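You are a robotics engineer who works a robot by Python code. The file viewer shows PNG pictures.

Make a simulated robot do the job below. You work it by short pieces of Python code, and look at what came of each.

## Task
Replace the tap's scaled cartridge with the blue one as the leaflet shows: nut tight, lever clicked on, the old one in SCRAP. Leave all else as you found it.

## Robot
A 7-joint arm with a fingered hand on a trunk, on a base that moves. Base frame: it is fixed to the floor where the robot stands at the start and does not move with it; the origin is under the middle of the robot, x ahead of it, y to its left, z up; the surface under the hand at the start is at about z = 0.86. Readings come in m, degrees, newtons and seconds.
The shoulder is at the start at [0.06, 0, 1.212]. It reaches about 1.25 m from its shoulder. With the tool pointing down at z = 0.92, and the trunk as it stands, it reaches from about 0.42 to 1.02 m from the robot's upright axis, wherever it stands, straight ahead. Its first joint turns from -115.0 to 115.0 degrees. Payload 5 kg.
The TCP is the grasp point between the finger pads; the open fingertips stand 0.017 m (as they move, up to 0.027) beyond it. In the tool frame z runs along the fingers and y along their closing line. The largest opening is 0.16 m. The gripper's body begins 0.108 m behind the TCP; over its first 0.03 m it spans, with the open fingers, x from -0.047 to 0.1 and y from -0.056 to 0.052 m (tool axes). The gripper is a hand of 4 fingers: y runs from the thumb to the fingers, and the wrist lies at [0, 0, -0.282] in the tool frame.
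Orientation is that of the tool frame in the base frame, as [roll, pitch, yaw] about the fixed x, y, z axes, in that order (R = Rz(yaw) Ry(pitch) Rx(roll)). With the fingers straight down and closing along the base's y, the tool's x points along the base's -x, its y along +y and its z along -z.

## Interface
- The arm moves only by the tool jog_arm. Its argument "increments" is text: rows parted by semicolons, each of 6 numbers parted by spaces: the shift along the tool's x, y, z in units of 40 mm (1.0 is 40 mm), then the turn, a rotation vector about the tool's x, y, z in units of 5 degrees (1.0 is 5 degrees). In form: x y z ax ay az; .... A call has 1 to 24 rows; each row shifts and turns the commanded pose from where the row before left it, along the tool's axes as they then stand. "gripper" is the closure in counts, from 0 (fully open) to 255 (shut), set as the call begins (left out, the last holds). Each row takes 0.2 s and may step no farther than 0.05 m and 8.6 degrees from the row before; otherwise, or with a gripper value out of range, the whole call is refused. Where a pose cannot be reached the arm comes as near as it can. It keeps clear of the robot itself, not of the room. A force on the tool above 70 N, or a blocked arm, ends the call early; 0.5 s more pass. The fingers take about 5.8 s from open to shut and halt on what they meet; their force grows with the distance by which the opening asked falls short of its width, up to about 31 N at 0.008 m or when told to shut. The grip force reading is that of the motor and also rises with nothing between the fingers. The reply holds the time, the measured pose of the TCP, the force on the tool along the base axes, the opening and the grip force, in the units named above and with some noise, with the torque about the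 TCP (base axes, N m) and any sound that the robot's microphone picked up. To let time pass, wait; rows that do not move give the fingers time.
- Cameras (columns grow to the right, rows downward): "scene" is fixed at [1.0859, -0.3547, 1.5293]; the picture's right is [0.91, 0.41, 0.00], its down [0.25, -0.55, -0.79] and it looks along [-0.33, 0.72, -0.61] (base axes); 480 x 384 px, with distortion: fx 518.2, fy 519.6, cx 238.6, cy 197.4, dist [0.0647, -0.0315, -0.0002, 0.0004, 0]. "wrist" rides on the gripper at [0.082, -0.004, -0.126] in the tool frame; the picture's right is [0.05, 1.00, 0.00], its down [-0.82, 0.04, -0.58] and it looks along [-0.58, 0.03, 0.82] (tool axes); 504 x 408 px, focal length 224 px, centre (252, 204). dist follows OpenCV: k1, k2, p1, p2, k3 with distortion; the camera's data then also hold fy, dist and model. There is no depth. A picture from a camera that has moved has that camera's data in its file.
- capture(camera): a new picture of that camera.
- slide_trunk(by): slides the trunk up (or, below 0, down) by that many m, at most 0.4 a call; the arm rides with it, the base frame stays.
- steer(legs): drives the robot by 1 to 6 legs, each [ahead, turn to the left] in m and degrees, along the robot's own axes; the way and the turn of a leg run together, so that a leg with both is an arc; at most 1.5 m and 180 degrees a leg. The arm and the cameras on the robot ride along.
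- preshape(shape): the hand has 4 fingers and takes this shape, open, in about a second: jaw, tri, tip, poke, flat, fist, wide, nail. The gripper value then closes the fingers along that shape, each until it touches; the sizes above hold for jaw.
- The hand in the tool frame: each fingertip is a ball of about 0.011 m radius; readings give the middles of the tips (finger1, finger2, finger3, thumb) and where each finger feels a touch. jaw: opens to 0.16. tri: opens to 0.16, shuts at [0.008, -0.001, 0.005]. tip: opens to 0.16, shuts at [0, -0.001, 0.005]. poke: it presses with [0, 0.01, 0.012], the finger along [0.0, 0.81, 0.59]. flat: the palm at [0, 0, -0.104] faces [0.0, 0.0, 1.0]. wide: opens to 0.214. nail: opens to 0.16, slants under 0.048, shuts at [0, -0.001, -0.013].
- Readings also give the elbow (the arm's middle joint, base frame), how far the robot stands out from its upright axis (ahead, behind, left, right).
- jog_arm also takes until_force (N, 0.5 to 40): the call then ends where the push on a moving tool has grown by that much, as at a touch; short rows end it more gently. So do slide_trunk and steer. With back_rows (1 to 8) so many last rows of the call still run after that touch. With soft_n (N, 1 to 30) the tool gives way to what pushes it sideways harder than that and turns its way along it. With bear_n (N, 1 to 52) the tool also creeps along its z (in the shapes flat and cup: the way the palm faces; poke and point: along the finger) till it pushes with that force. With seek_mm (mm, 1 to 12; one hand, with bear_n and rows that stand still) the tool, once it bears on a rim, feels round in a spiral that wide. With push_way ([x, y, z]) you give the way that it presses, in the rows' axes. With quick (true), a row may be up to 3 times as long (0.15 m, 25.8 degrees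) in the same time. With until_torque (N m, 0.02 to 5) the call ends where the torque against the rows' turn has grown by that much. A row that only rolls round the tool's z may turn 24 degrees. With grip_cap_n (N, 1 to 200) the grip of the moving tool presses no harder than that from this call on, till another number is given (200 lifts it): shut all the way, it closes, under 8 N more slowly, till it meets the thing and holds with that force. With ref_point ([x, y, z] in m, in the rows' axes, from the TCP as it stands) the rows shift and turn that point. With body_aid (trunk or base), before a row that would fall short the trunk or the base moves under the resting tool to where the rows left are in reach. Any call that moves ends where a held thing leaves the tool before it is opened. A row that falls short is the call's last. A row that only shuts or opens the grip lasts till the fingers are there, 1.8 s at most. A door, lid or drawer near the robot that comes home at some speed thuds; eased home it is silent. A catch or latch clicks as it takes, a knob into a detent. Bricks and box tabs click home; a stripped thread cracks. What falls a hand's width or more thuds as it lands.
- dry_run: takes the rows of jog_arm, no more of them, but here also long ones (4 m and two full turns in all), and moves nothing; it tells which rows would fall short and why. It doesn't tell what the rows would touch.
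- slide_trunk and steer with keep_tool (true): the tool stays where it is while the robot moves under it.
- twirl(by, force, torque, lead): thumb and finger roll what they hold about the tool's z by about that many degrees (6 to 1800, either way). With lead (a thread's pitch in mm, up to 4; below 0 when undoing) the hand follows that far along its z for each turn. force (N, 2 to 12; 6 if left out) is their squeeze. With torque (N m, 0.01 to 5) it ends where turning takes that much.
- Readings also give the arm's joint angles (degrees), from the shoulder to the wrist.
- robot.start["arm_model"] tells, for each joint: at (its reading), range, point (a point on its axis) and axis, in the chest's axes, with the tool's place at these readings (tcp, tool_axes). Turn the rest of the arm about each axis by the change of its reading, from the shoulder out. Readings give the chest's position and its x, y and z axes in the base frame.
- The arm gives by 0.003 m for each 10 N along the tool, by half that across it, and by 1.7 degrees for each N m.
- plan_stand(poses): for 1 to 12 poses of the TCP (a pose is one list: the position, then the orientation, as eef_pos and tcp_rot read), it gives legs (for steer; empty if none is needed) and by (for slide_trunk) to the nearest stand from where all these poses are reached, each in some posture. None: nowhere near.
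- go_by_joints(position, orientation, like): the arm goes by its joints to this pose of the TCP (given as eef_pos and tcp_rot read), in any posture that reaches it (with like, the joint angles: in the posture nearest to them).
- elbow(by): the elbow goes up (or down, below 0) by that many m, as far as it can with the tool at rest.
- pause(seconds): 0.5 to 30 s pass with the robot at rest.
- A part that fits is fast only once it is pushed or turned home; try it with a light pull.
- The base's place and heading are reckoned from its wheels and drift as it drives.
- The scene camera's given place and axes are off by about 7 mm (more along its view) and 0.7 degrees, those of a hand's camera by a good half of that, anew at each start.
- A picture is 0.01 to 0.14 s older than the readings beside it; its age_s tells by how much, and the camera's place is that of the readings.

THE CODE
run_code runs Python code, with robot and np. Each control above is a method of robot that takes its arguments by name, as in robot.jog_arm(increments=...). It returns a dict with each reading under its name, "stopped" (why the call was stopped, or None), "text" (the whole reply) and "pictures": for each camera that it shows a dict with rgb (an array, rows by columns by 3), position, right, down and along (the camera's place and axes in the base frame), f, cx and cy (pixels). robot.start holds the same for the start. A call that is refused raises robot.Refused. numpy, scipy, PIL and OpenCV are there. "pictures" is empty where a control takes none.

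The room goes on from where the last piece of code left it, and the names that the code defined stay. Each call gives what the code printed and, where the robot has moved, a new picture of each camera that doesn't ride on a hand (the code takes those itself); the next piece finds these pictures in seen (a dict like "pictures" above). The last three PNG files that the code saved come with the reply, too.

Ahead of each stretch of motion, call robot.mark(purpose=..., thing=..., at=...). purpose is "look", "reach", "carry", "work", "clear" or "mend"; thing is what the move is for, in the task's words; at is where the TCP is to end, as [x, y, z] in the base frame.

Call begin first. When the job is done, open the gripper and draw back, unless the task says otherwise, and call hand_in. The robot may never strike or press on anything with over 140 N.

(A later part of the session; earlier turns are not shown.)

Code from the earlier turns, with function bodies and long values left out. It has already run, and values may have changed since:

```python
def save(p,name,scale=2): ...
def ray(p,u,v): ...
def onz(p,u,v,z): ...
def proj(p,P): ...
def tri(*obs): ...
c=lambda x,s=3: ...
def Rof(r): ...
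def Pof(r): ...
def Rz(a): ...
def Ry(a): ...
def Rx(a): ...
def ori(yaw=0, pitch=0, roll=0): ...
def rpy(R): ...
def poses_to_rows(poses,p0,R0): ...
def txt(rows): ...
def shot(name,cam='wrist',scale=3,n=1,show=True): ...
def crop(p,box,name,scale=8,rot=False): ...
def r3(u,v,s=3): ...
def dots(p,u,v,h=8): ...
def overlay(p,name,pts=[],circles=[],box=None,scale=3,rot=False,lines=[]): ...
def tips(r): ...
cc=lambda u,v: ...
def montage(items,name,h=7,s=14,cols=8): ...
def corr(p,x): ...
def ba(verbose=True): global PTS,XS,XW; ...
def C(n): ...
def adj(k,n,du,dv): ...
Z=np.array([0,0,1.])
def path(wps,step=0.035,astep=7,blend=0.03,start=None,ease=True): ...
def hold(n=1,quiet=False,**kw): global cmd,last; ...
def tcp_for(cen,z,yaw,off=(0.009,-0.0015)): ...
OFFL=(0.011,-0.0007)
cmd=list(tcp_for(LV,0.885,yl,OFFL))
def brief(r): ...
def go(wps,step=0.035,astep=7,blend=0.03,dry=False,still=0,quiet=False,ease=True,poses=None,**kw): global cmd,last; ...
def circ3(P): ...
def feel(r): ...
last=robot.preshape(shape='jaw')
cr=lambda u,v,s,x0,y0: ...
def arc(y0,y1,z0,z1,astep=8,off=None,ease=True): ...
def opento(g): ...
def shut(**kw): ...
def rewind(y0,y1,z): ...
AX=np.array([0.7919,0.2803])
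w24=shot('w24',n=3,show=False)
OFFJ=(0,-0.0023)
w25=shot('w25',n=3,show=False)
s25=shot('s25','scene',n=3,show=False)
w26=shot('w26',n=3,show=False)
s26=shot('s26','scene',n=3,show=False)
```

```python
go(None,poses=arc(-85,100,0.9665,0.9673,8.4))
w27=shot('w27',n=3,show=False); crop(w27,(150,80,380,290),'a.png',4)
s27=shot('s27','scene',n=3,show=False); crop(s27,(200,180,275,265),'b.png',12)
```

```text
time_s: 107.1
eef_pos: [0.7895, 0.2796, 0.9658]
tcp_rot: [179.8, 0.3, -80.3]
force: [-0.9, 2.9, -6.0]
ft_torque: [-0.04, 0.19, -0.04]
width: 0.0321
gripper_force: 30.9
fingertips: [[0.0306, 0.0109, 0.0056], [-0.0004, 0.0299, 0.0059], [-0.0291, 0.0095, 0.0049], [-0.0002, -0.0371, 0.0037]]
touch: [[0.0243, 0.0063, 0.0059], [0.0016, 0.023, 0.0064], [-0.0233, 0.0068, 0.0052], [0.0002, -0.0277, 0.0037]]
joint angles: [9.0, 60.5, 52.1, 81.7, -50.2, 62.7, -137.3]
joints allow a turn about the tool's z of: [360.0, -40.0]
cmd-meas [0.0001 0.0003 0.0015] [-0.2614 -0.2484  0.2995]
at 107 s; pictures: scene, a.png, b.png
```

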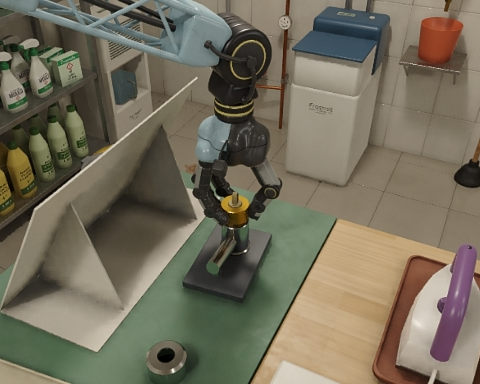

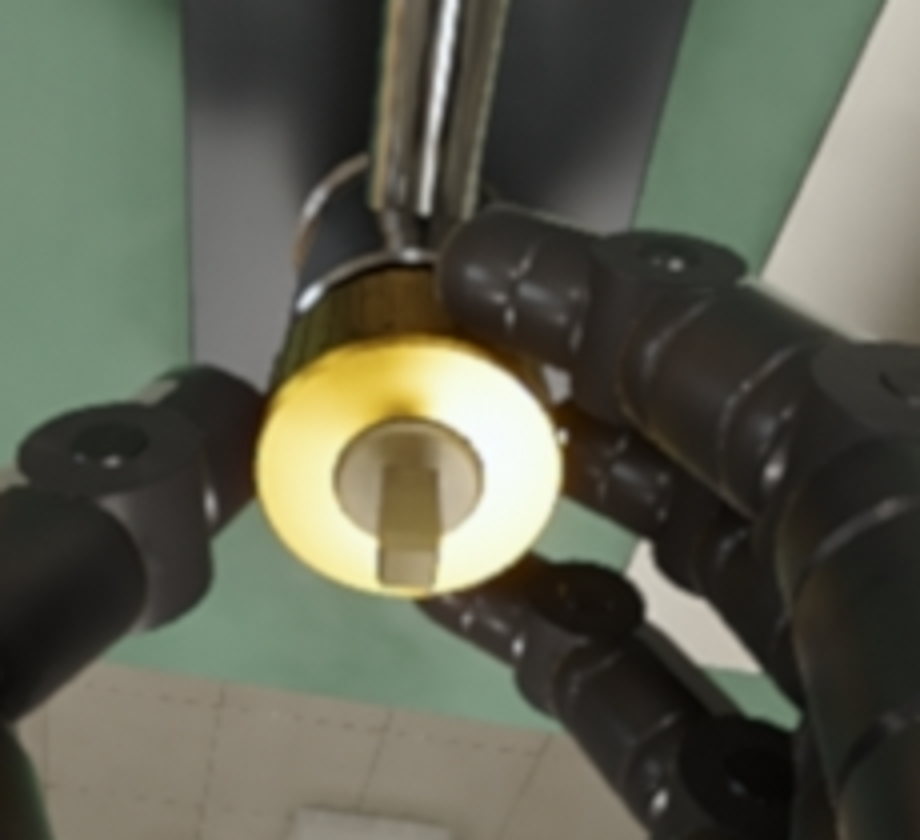

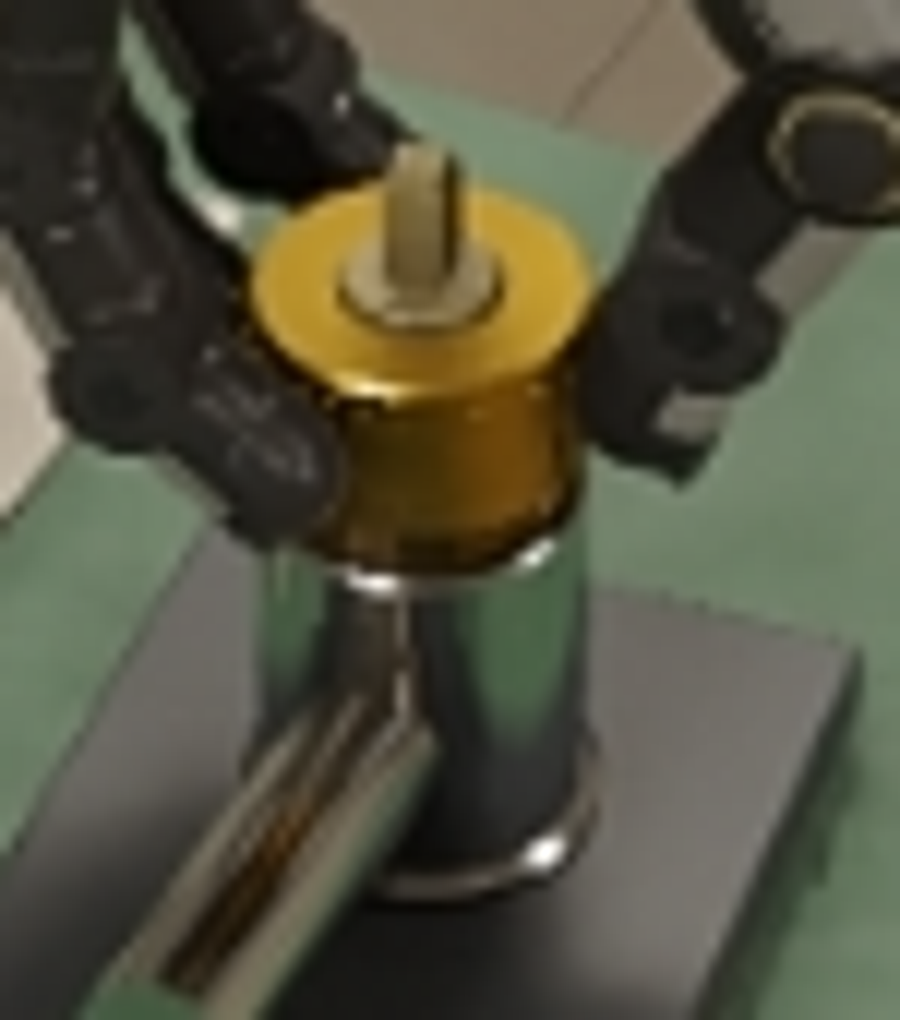

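```python
def rewind(y0,y1,z):
    p=np.r_[AX,z]; s=np.sign(y1-y0); n=int(np.ceil((abs(y1-y0)-60)/23))
    ys=[y0+8*s]+list(np.linspace(y0+24*s,y1-36*s,n+1))+[y1-20*s]
    go(None,poses=[(p,ori(y)) for y in ys]+[tcp_for(AX,z,y1-k*s,OFFJ) for k in (12,6,2,0)],quiet=True)
opento(155); print(last['width'],last.get('touch'))
rewind(100,-215,0.9650)
shut(); feel(last)
go(None,poses=arc(-215,-60,0.9665,0.9680,8.4),still=2)
w28=shot('w28',n=3,show=False); crop(w28,(150,80,380,290),'a.png',4)
s28=shot('s28','scene',n=3,show=False); crop(s28,(200,180,275,265),'b.png',12)
```

```text
0.0687 None
cmd-meas [-0.0005  0.0022 -0.0015] [-0.221   0.034   0.6002]
time_s: 116.9
eef_pos: [0.7922, 0.2776, 0.9652]
tcp_rot: [180.0, 0.2, -35.4]
force: [2.4, 1.2, 0.0]
mean force: [0.33, 0.35, 0.22]
ft_torque: [-0.08, 0.02, 0.01]
width: 0.0323
gripper_force: 31.3
fingertips: [[0.03, 0.0074, 0.0058], [0.0001, 0.0305, 0.0055], [-0.0299, 0.0134, 0.0065], [-0.0009, -0.0369, 0.0036]]
touch: [[0.0238, 0.0057, 0.0054], [-0.0006, 0.023, 0.0058], [-0.0243, 0.0077, 0.0061], [-0.0023, -0.0279, 0.0037]]
joint angles: [-31.7, 49.7, -17.5, 81.7, 17.2, 51.3, 134.5]
joints allow a turn about the tool's z of: [60.0, -360.0]
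tips circle [-0.002  -0.0032] 0.0337437749387673 [0.7924 0.2814 0.9652]
time_s: 121.8
eef_pos: [0.7954, 0.2805, 0.9695]
tcp_rot: [179.9, 0.0, 119.8]
force: [-2.2, 2.8, -0.7]
mean force: [-1.06, 2.03, -0.72]
ft_torque: [0.06, 0.01, 0.01]
width: 0.0312
gripper_force: 31.2
fingertips: [[0.0304, 0.0054, 0.0059], [0.0001, 0.0305, 0.0055], [-0.0299, 0.0134, 0.0065], [-0.0002, -0.0368, 0.0034]]
touch: [[0.0232, 0.0048, 0.0065], [-0.0011, 0.0237, 0.0058], [-0.0243, 0.0085, 0.0061], [-0.0018, -0.0276, 0.003]]
joint angles: [-9.2, 49.9, 18.8, 80.9, -18.1, 52.1, 3.2]
joints allow a turn about the tool's z of: [210.0, -200.0]
cmd-meas [-0.0015  0.0009 -0.0015] [-0.0498  0.0867  0.2   ]
at 122 s; pictures: scene, a.png, b.png
```

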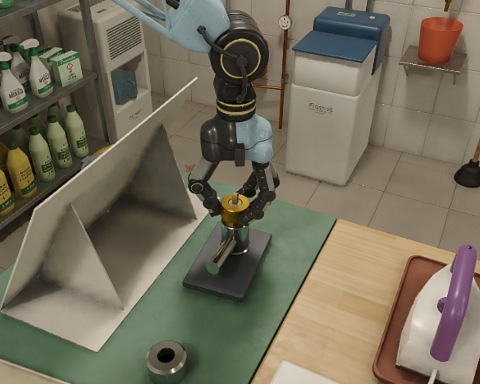

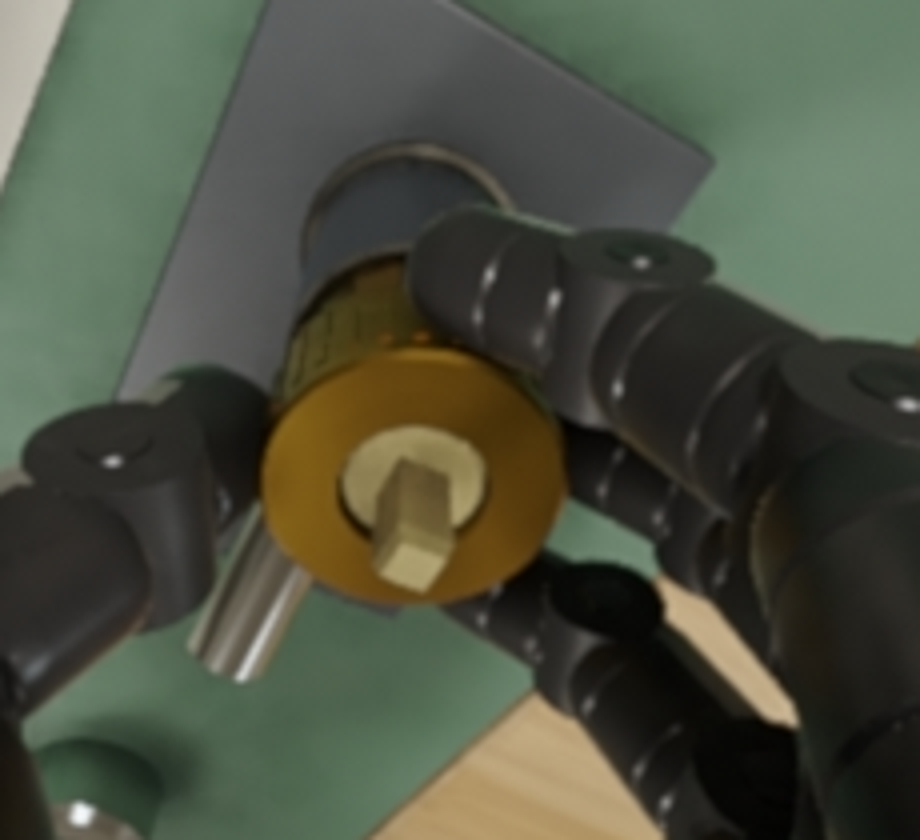

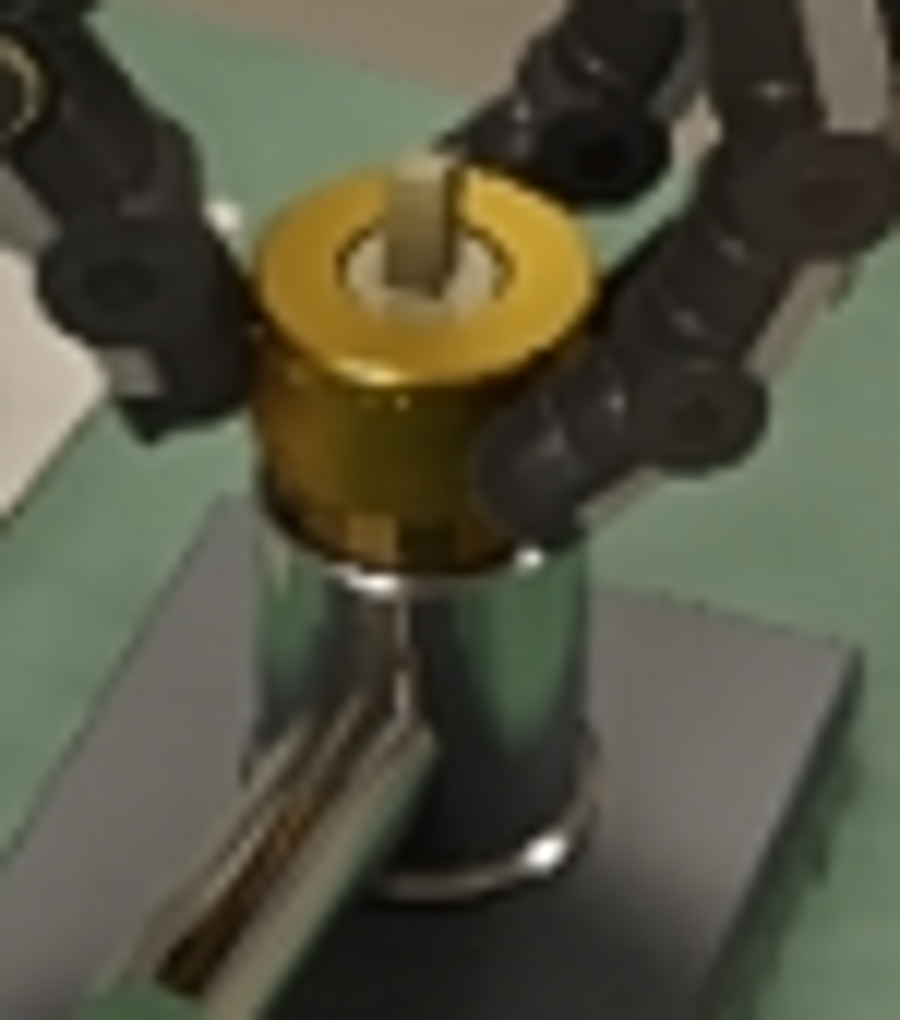

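```python
G_nut=[cmd[0].copy(),cmd[1].copy()]; st28=last
NUT=np.array([0.805,0.10]); R60=ori(-60)
robot.mark(purpose='carry',thing='nut',at=list(tcp_for(NUT,0.879,-60,OFFJ)[0]))
p1=path([(cmd[0]+0.012*Z,R60)],step=0.005,ease=False); p1+=path([(cmd[0]+0.05*Z,R60)],step=0.012,ease=False,start=p1[-1])
p2=path([(cmd[0]+0.078*Z,R60),([0.80,0.20,1.05],R60),tcp_for(NUT,0.98,-60,OFFJ),tcp_for(NUT,0.893,-60,OFFJ)],start=p1[-1],blend=0.02)
print(len(p1+p2))
go(None,poses=p1+p2,quiet=True)
print(last['stopped'])
go([tcp_for(NUT,0.872,-60,OFFJ)],step=0.003,until_force=2.5)
w29=shot('w29',n=2,scale=2)
s29=shot('s29','scene',n=4,show=False); crop(s29,(200,180,275,265),'c.png',12)
```

```text
19
cmd-meas [ 0.0005  0.0005 -0.0009] [-0.0498  0.0867  0.3   ]
None
time_s: 128.2
eef_pos: [0.8061, 0.1005, 0.8778]
tcp_rot: [179.9, 0.0, 119.7]
force: [0.1, 0.4, -1.8]
ft_torque: [0.02, 0.01, 0.0]
width: 0.0309
gripper_force: 31.3
fingertips: [[0.0302, 0.0066, 0.007], [0.0001, 0.0305, 0.0055], [-0.0299, 0.0134, 0.0065], [-0.0002, -0.0368, 0.0034]]
touch: [[0.0233, 0.0061, 0.0052], [-0.0018, 0.0233, 0.0072], [-0.0243, 0.0077, 0.0065], [-0.0009, -0.0267, 0.0037]]
joint angles: [3.0, 53.5, 16.2, 87.3, -19.6, 42.0, -8.1]
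joints allow a turn about the tool's z of: [230.0, -190.0]
stopped in row 9: the force on the tool changed by as much as was asked; the commanded pose now lies on the row's line, as far along as the tool got
cmd-meas [ 0.0009  0.0006 -0.    ] [-0.0498  0.0867  0.3   ]
at 128 s; pictures: scene, w29.png, c.png
```

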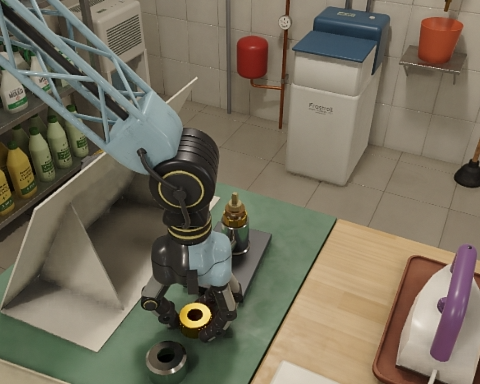

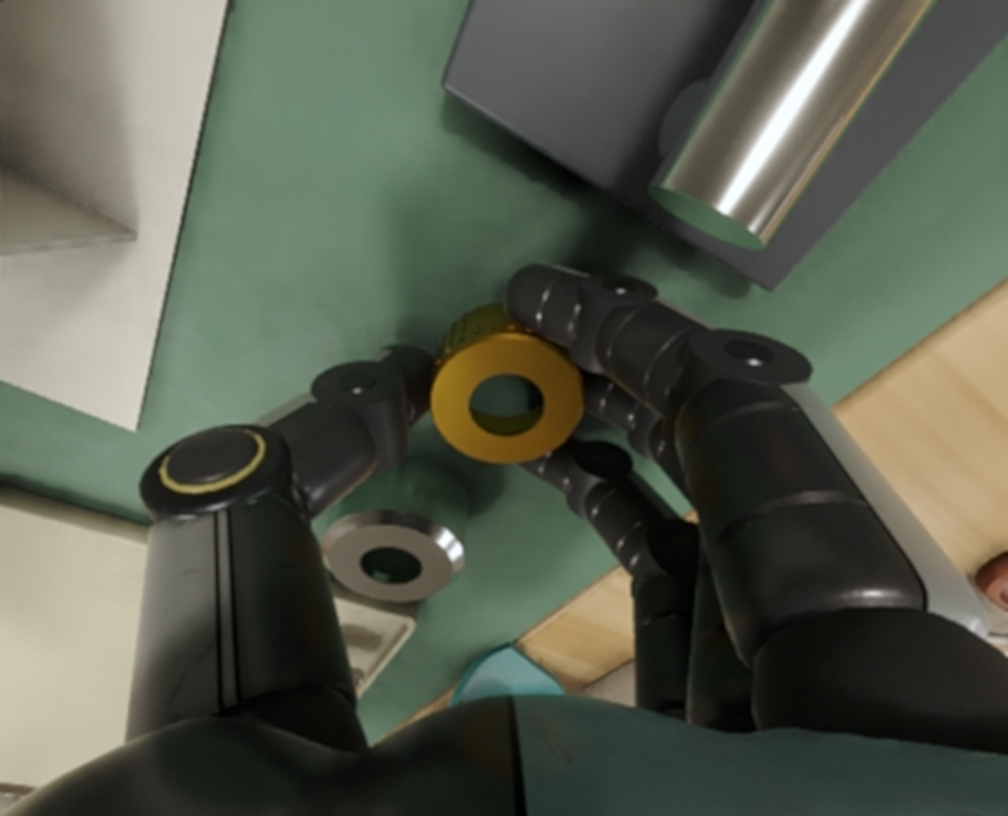

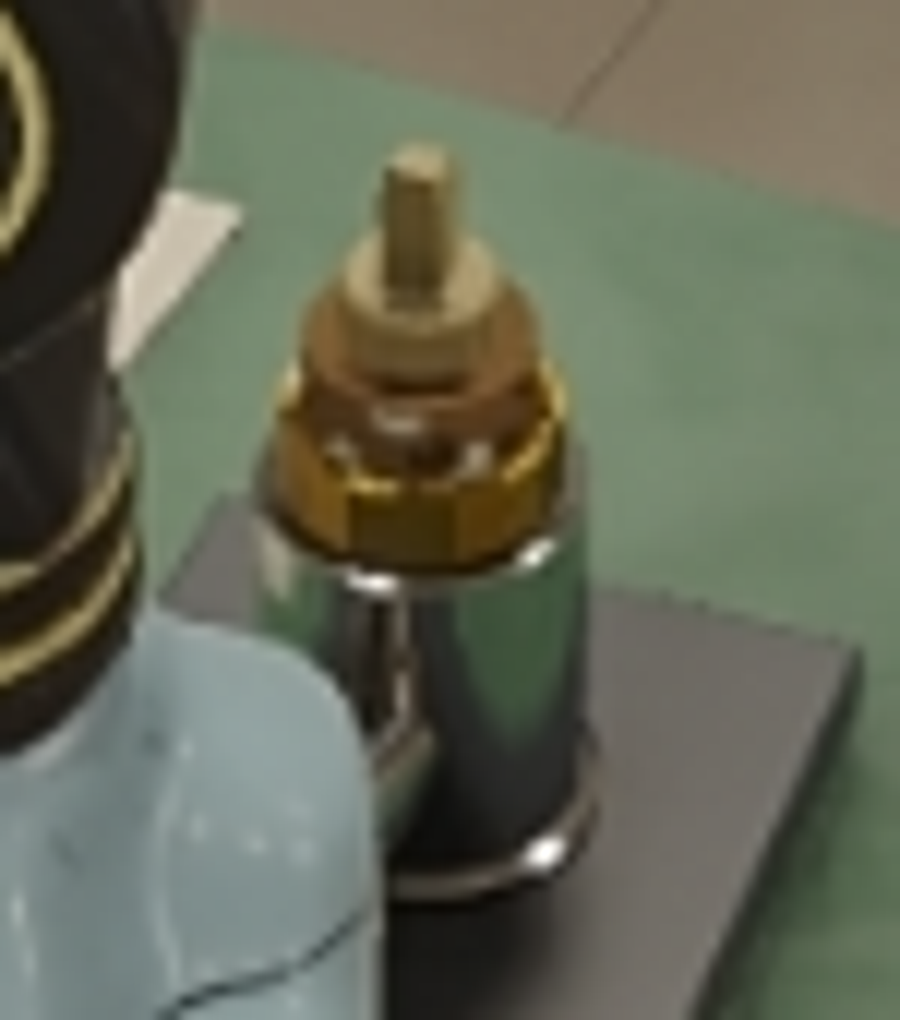

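```python
robot.mark(purpose='clear',thing='nut',at=list(cmd[0]+0.1*Z))
opento(160); brief(last); P_nut=[cmd[0].copy(),cmd[1].copy()]; st30=last
w30=shot('w30',n=3,show=False)
go([(cmd[0]+0.11*Z,R60)],quiet=True)
robot.mark(purpose='reach',thing='scaled cartridge',at=list(tcp_for(AX,0.968,-85.1,OFFL)[0]))
last=robot.preshape(shape='tri')
go([([0.802,0.14,1.04],ori(-70)),tcp_for(AX,1.035,-85.1,OFFL)],gripper=165,step=0.025)
w31=shot('w31',n=4,show=False); crop(w31,(200,90,310,200),'a.png',10)
s31=shot('s31','scene',n=4,show=False)
AV=PTS['S'][:2]
cir=[(np.r_[AV,z],r) for z,r in [(0.9745,0.0112),(0.9635,0.0175),(0.952,0.0215),(0.939,0.0245)]]
overlay(C('s31'),'b.png',[PTS['S']],cir,box=(200,180,275,265),scale=12)
overlay(C('w31'),'c.png',[PTS['S']],cir,box=(200,90,310,200),scale=10)
```

```text
time_s: 130.6
eef_pos: [0.809, 0.1006, 0.8793]
tcp_rot: [179.8, 0.1, 119.7]
force: [-0.4, -0.1, 1.8]
mean force: [-0.26, 0.09, 0.6]
ft_torque: [0.04, -0.1, -0.01]
width: 0.0611
gripper_force: 0.1
fingertips: [[0.0297, 0.0397, 0.0057], [0.0007, 0.0407, 0.0062], [-0.0296, 0.0395, 0.0058], [0.0007, -0.043, 0.0037]]
touch: [[0.0321, 0.0399, 0.0181], -, [-0.0295, 0.0398, 0.0185], -]
joint angles: [3.0, 53.6, 16.1, 87.2, -19.6, 41.8, -8.2]
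joints allow a turn about the tool's z of: [230.0, -190.0]
cmd-meas [-0.      0.0001 -0.0006] [-0.0498  0.0867  0.3   ]
time_s: 135.6
eef_pos: [0.7945, 0.2696, 1.0352]
tcp_rot: [-179.8, 0.3, 94.7]
force: [0.4, -0.5, -1.3]
ft_torque: [0.0, -0.01, 0.02]
width: 0.0575
gripper_force: 0.2
fingertips: [[0.0309, 0.0381, 0.006], [0.0001, 0.0375, 0.0054], [-0.0305, 0.125, -0.0147], [-0.0001, -0.0423, 0.0047]]
joint angles: [-12.5, 44.7, 12.4, 80.1, -10.7, 56.6, 22.8]
joints allow a turn about the tool's z of: [190.0, -220.0]
cmd-meas [-0.001  -0.0002 -0.0002] [ 0.3157 -0.1742  0.2005]
at 136 s; pictures: scene, a.png, b.png, c.png
```

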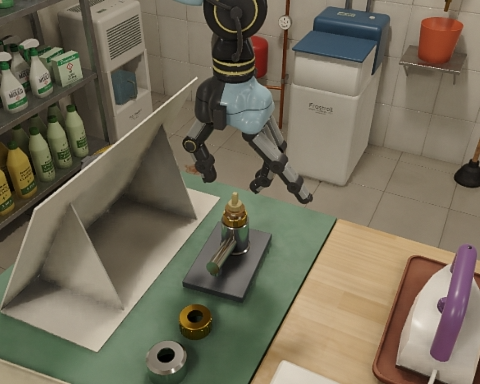

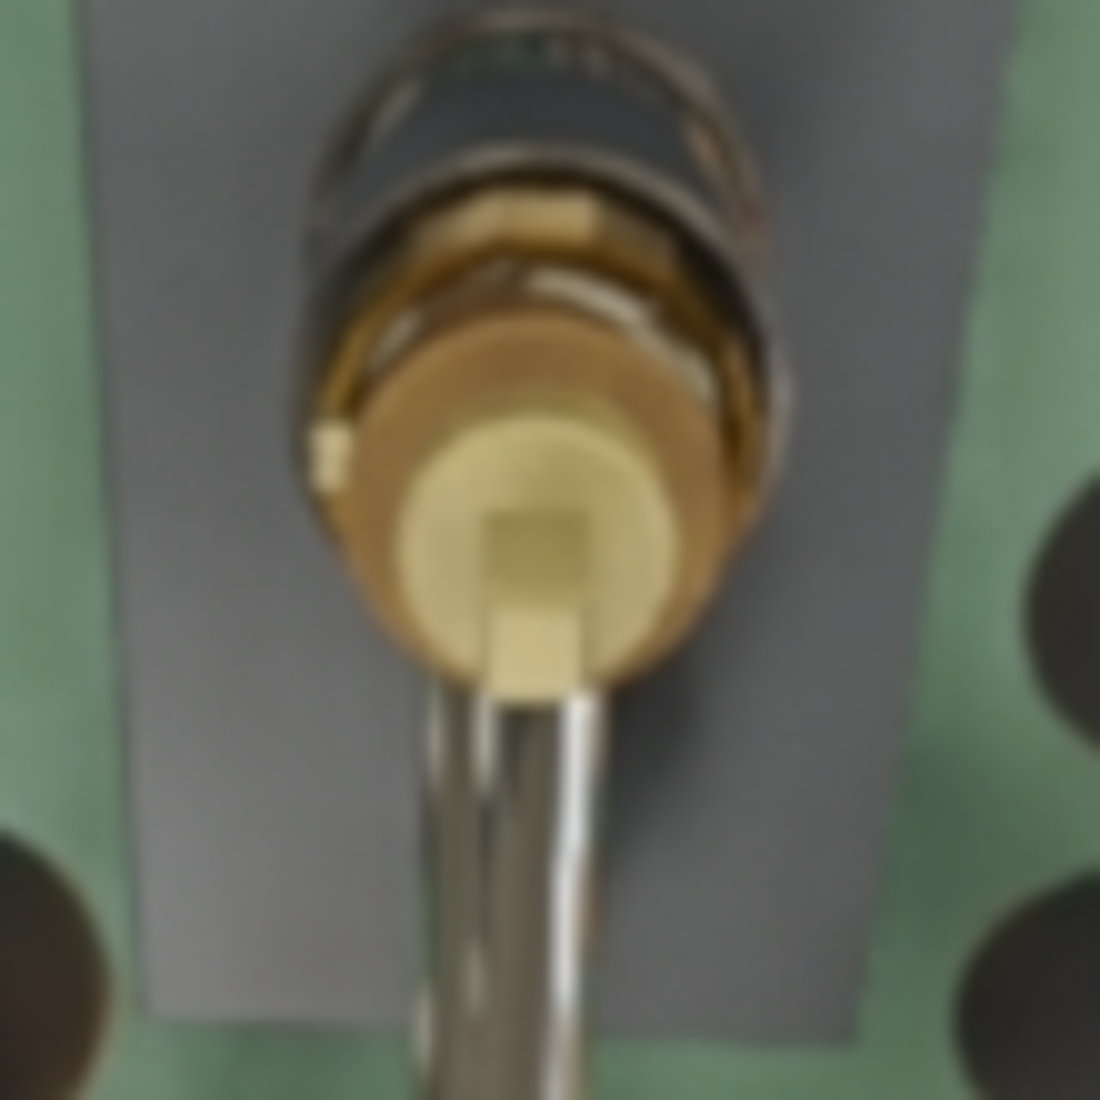

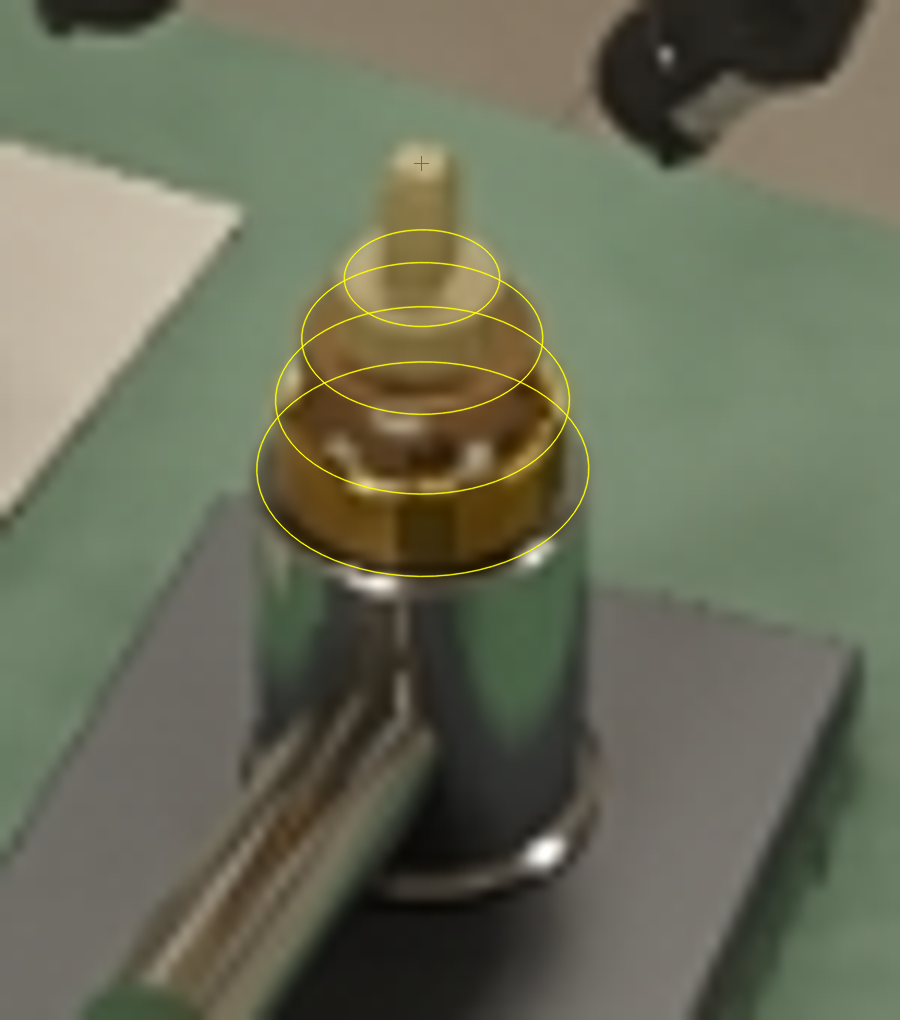

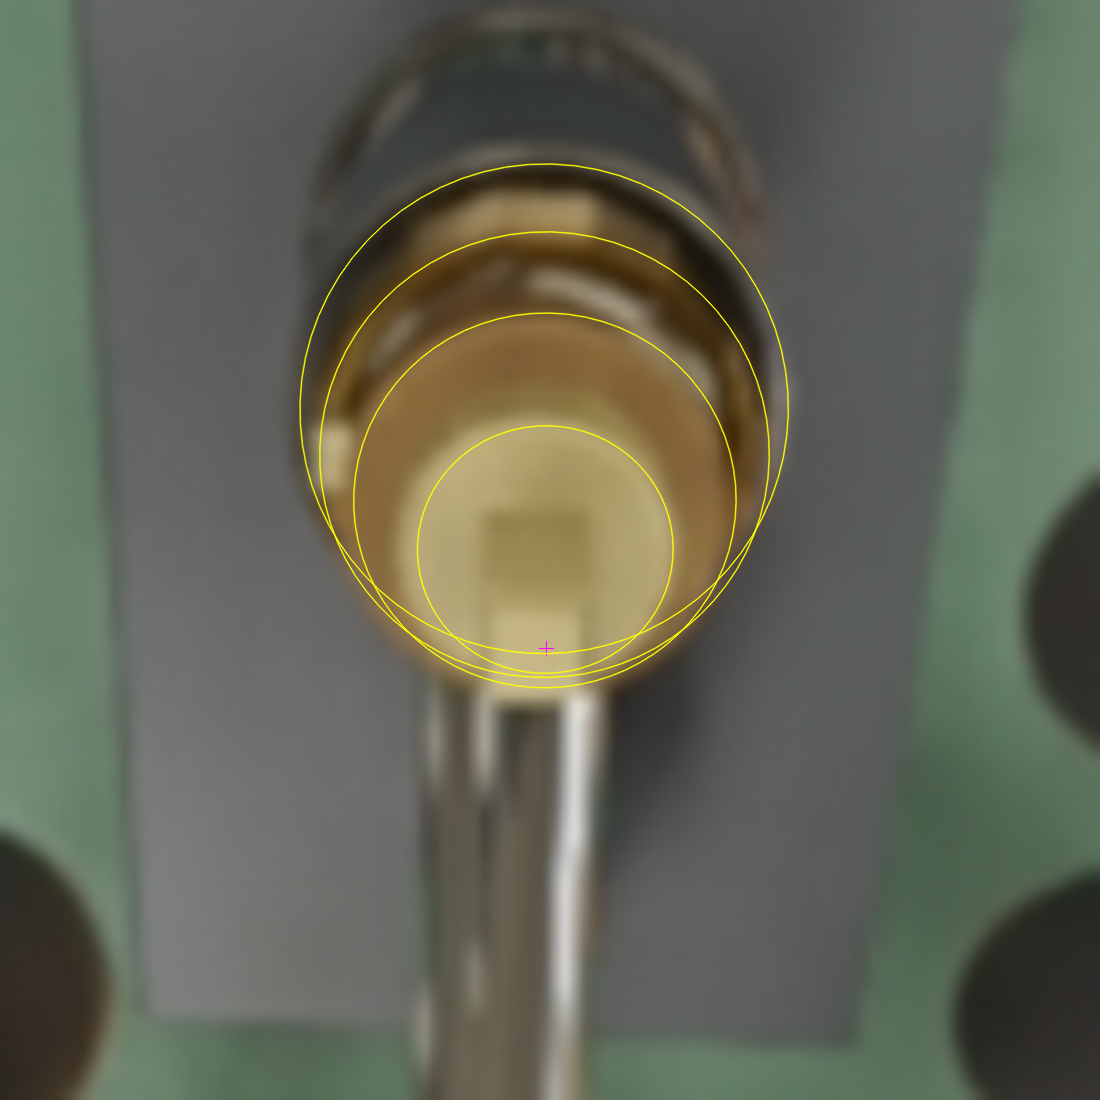

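```python
AX=np.array([0.7918,0.2797])
g=tcp_for(AX,0.9935,-85.1,(0,-0.001))
robot.mark(purpose='reach',thing='scaled cartridge',at=list(g[0]))
go([g],step=0.012,gripper=215,quiet=True)
w32=shot('w32',n=3,show=False)
shut(); st33=last
w33=shot('w33',n=3,show=False); crop(w33,(180,100,330,250),'a.png',7)
s33=shot('s33','scene',n=3,show=False); crop(s33,(190,160,285,265),'b.png',10)
```

```text
cmd-meas [-0.0012  0.0012  0.    ] [ 0.3238 -0.2741  0.3008]
time_s: 139.0
eef_pos: [0.792, 0.2794, 0.9935]
tcp_rot: [179.7, 0.3, 94.7]
force: [-2.9, -0.7, 1.1]
mean force: [-0.67, -0.22, 0.53]
ft_torque: [0.04, -0.34, -0.02]
width: 0.0
gripper_force: 31.1
fingertips: [[0.0302, -0.0101, -0.0028], [-0.0002, 0.0145, 0.0081], [-0.0299, 0.108, -0.0011], [0.0003, -0.0122, 0.0035]]
touch: [-, [-0.0001, 0.0123, 0.0169], -, [-0.0003, -0.0019, 0.0036]]
joint angles: [-13.0, 47.3, 12.9, 81.2, -12.4, 52.7, 24.7]
joints allow a turn about the tool's z of: [190.0, -220.0]
at 139 s; pictures: scene, a.png, b.png
```

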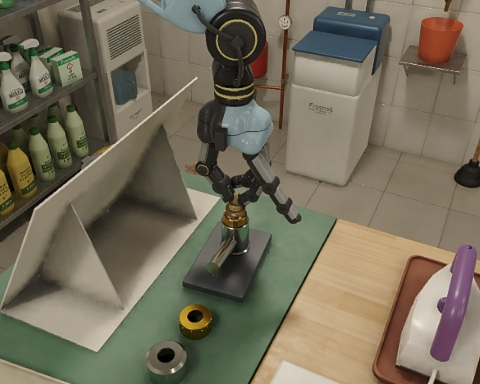

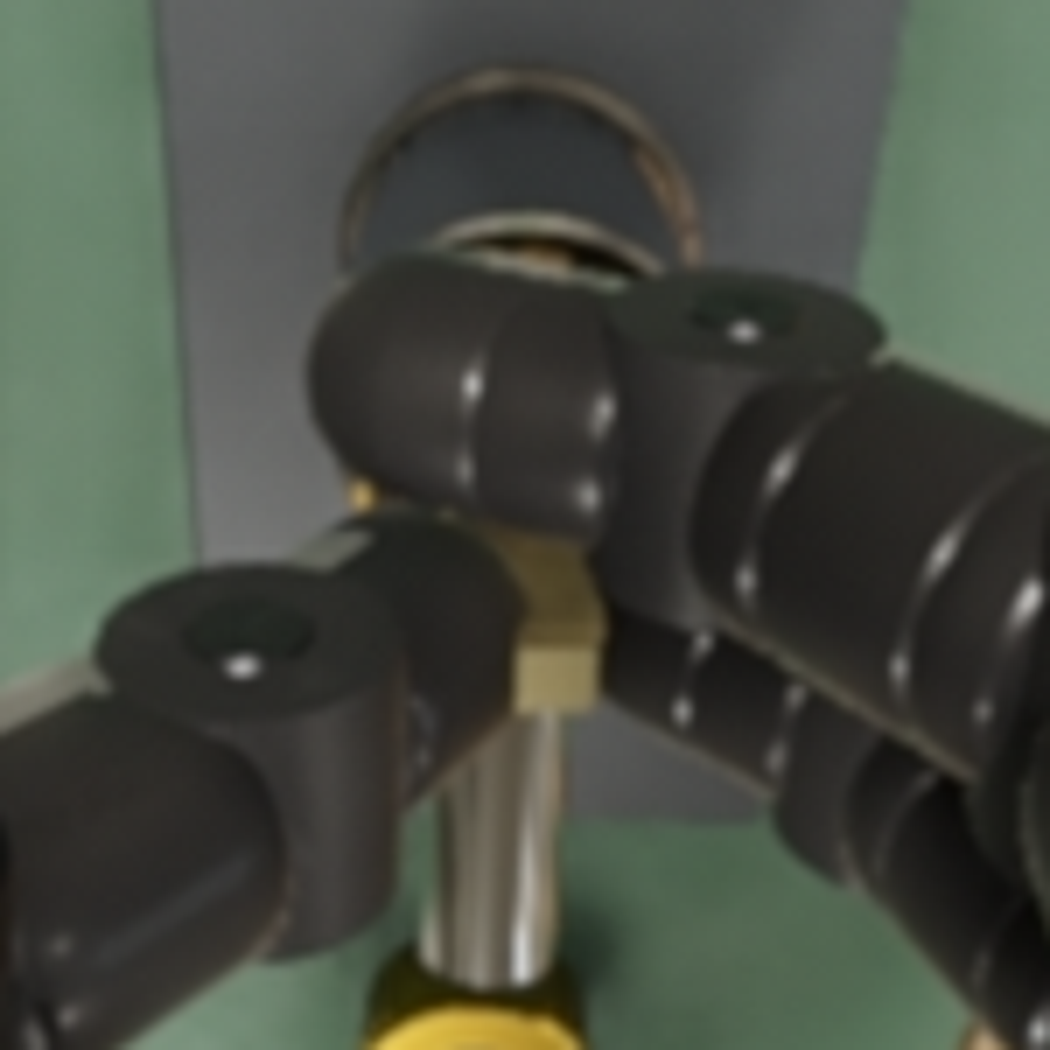

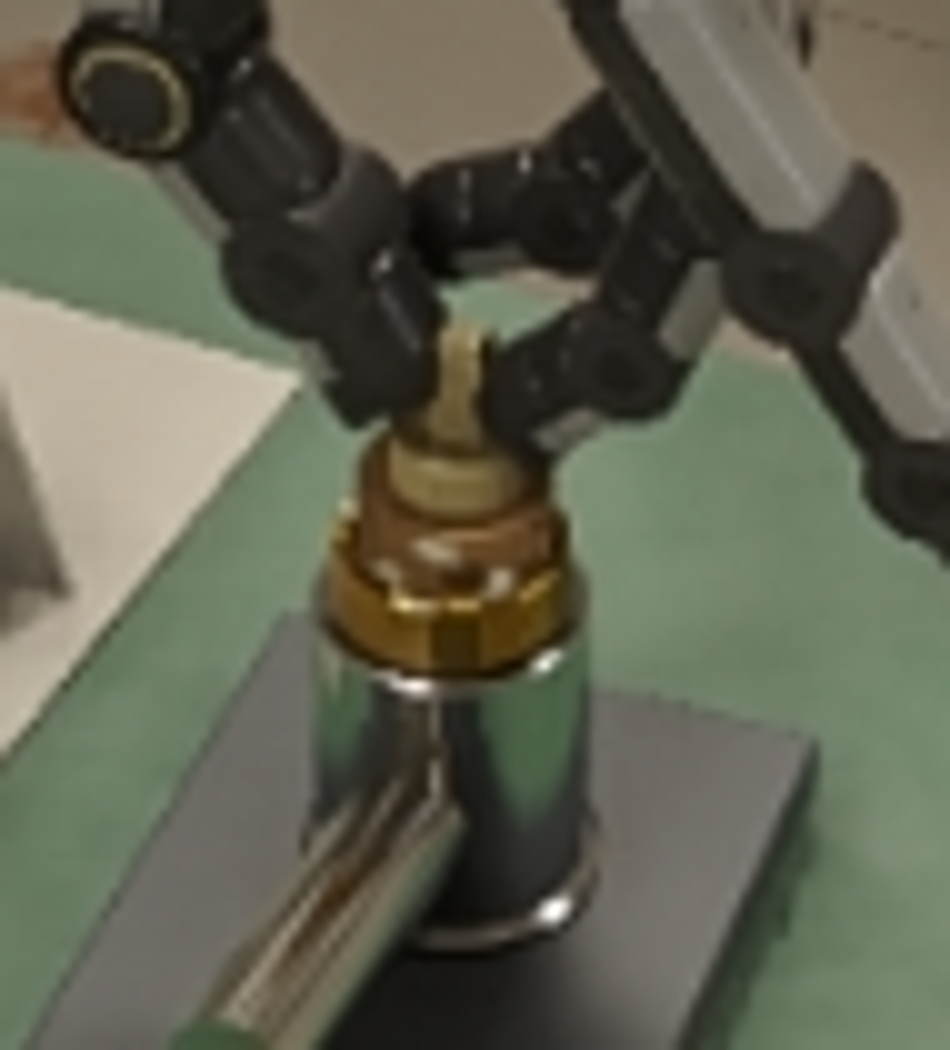

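```python
robot.mark(purpose='work',thing='scaled cartridge',at=list(cmd[0]+0.06*Z))
go([(cmd[0]+0.008*Z,cmd[1])],step=0.002)
w34=shot('w34',n=3,show=False); crop(w34,(180,100,330,250),'a.png',7)
s34=shot('s34','scene',n=3,show=False); crop(s34,(190,160,285,265),'b.png',10)
```

```text
time_s: 140.5
eef_pos: [0.7904, 0.2797, 0.9957]
tcp_rot: [-179.9, 0.4, 94.7]
force: [-4.6, 1.6, -10.2]
ft_torque: [0.06, -0.16, 0.03]
width: 0.0
gripper_force: 31.5
fingertips: [[0.0302, -0.0101, -0.0028], [-0.0004, 0.0159, 0.0095], [-0.0304, 0.0991, 0.0027], [0.0005, -0.0099, 0.0036]]
touch: [-, [0.0001, 0.0133, 0.0154], -, [0.0005, -0.0006, 0.0038]]
joint angles: [-12.9, 47.1, 13.0, 81.2, -12.2, 53.2, 24.5]
joints allow a turn about the tool's z of: [190.0, -220.0]
cmd-meas [0.0024 0.0001 0.0058] [ 0.407  -0.0662  0.2003]
at 141 s; pictures: scene, a.png, b.png
```

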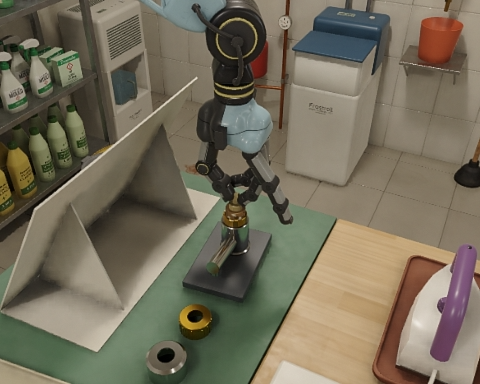

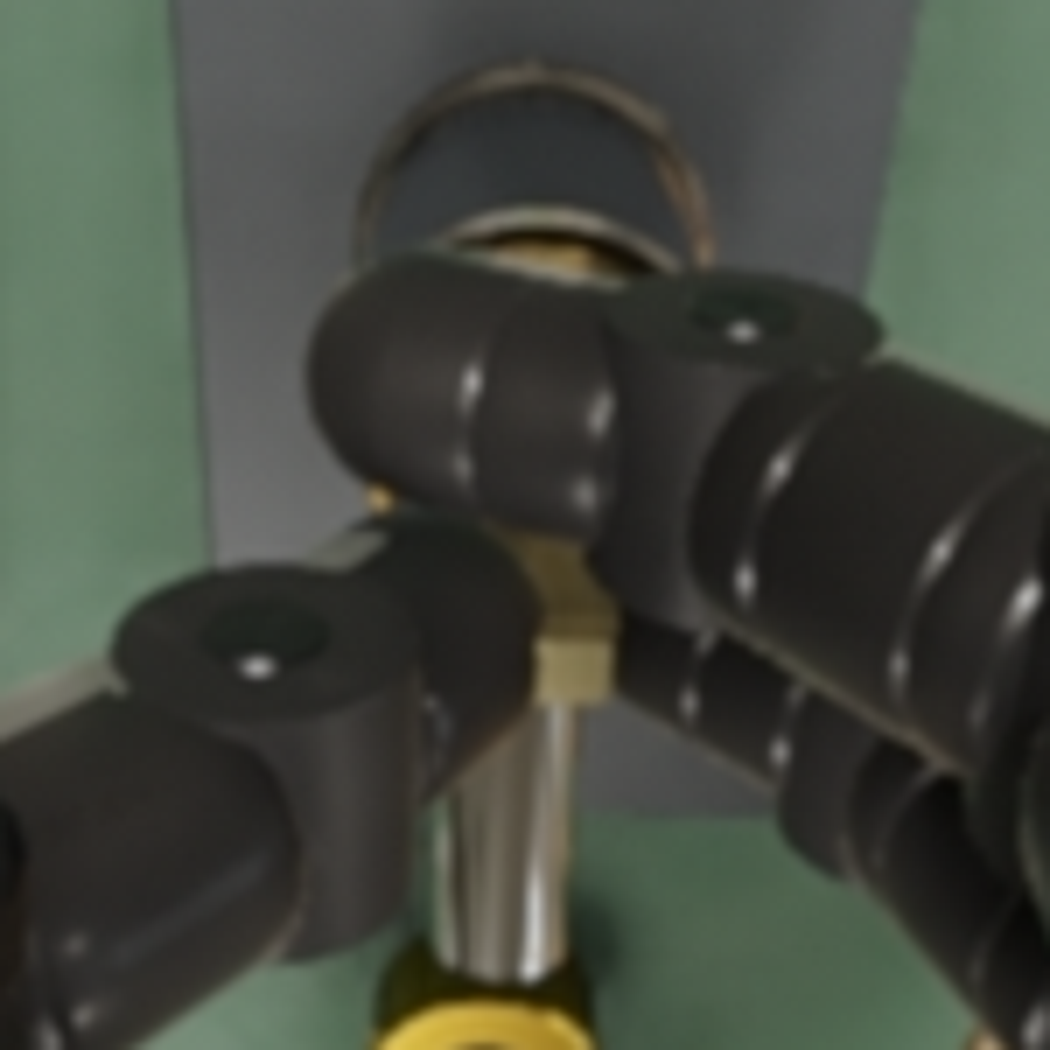

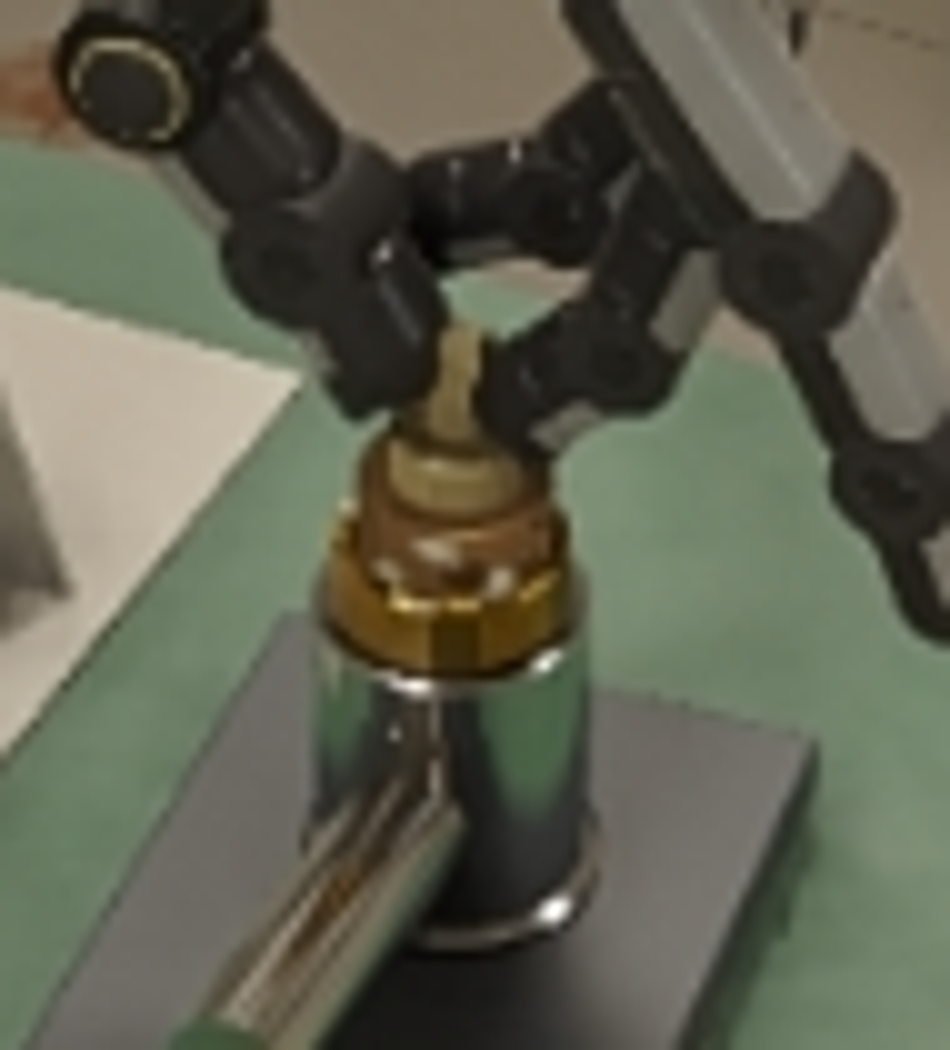

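```python
g=tcp_for(AX,0.9965,-85.1,(0,-0.0007))
robot.mark(purpose='mend',thing='scaled cartridge',at=list(g[0]))
go([g],step=0.003,gripper=226,still=3)
shut(); st35=last
w35=shot('w35',n=3,show=False); crop(w35,(180,100,330,250),'a.png',7)
s35=shot('s35','scene',n=3,show=False); crop(s35,(190,160,285,265),'b.png',10)
```

```text
time_s: 142.2
eef_pos: [0.7925, 0.2792, 0.996]
tcp_rot: [-179.8, 0.4, 94.7]
force: [-0.1, -0.1, 0.4]
mean force: [0.09, 0.08, 0.06]
ft_torque: [-0.03, 0.01, 0.01]
width: 0.0199
gripper_force: 0.0
fingertips: [[0.0305, 0.0192, 0.0051], [0.0, 0.0192, 0.006], [-0.0299, 0.1238, -0.0136], [0.0001, -0.0221, 0.0035]]
joint angles: [-12.9, 47.3, 13.0, 80.8, -12.1, 53.5, 24.4]
joints allow a turn about the tool's z of: [190.0, -220.0]
cmd-meas [-0.      0.0006  0.0005] [ 0.4153 -0.1658  0.2007]
time_s: 144.5
eef_pos: [0.7924, 0.2791, 0.9956]
tcp_rot: [-179.9, 0.4, 94.7]
force: [-3.2, -0.3, -0.3]
mean force: [-0.86, -0.15, -0.09]
ft_torque: [0.02, -0.08, 0.0]
width: 0.0019
gripper_force: 31.2
fingertips: [[0.0297, -0.0094, -0.0031], [-0.0008, 0.0148, 0.0071], [-0.0301, 0.1001, 0.0027], [0.0003, -0.0109, 0.0014]]
touch: [-, [-0.0002, 0.008, 0.0055], -, [0.0001, -0.002, 0.0023]]
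joint angles: [-12.9, 47.3, 13.0, 80.9, -12.2, 53.4, 24.4]
joints allow a turn about the tool's z of: [190.0, -220.0]
at 144 s; pictures: scene, a.png, b.png
```

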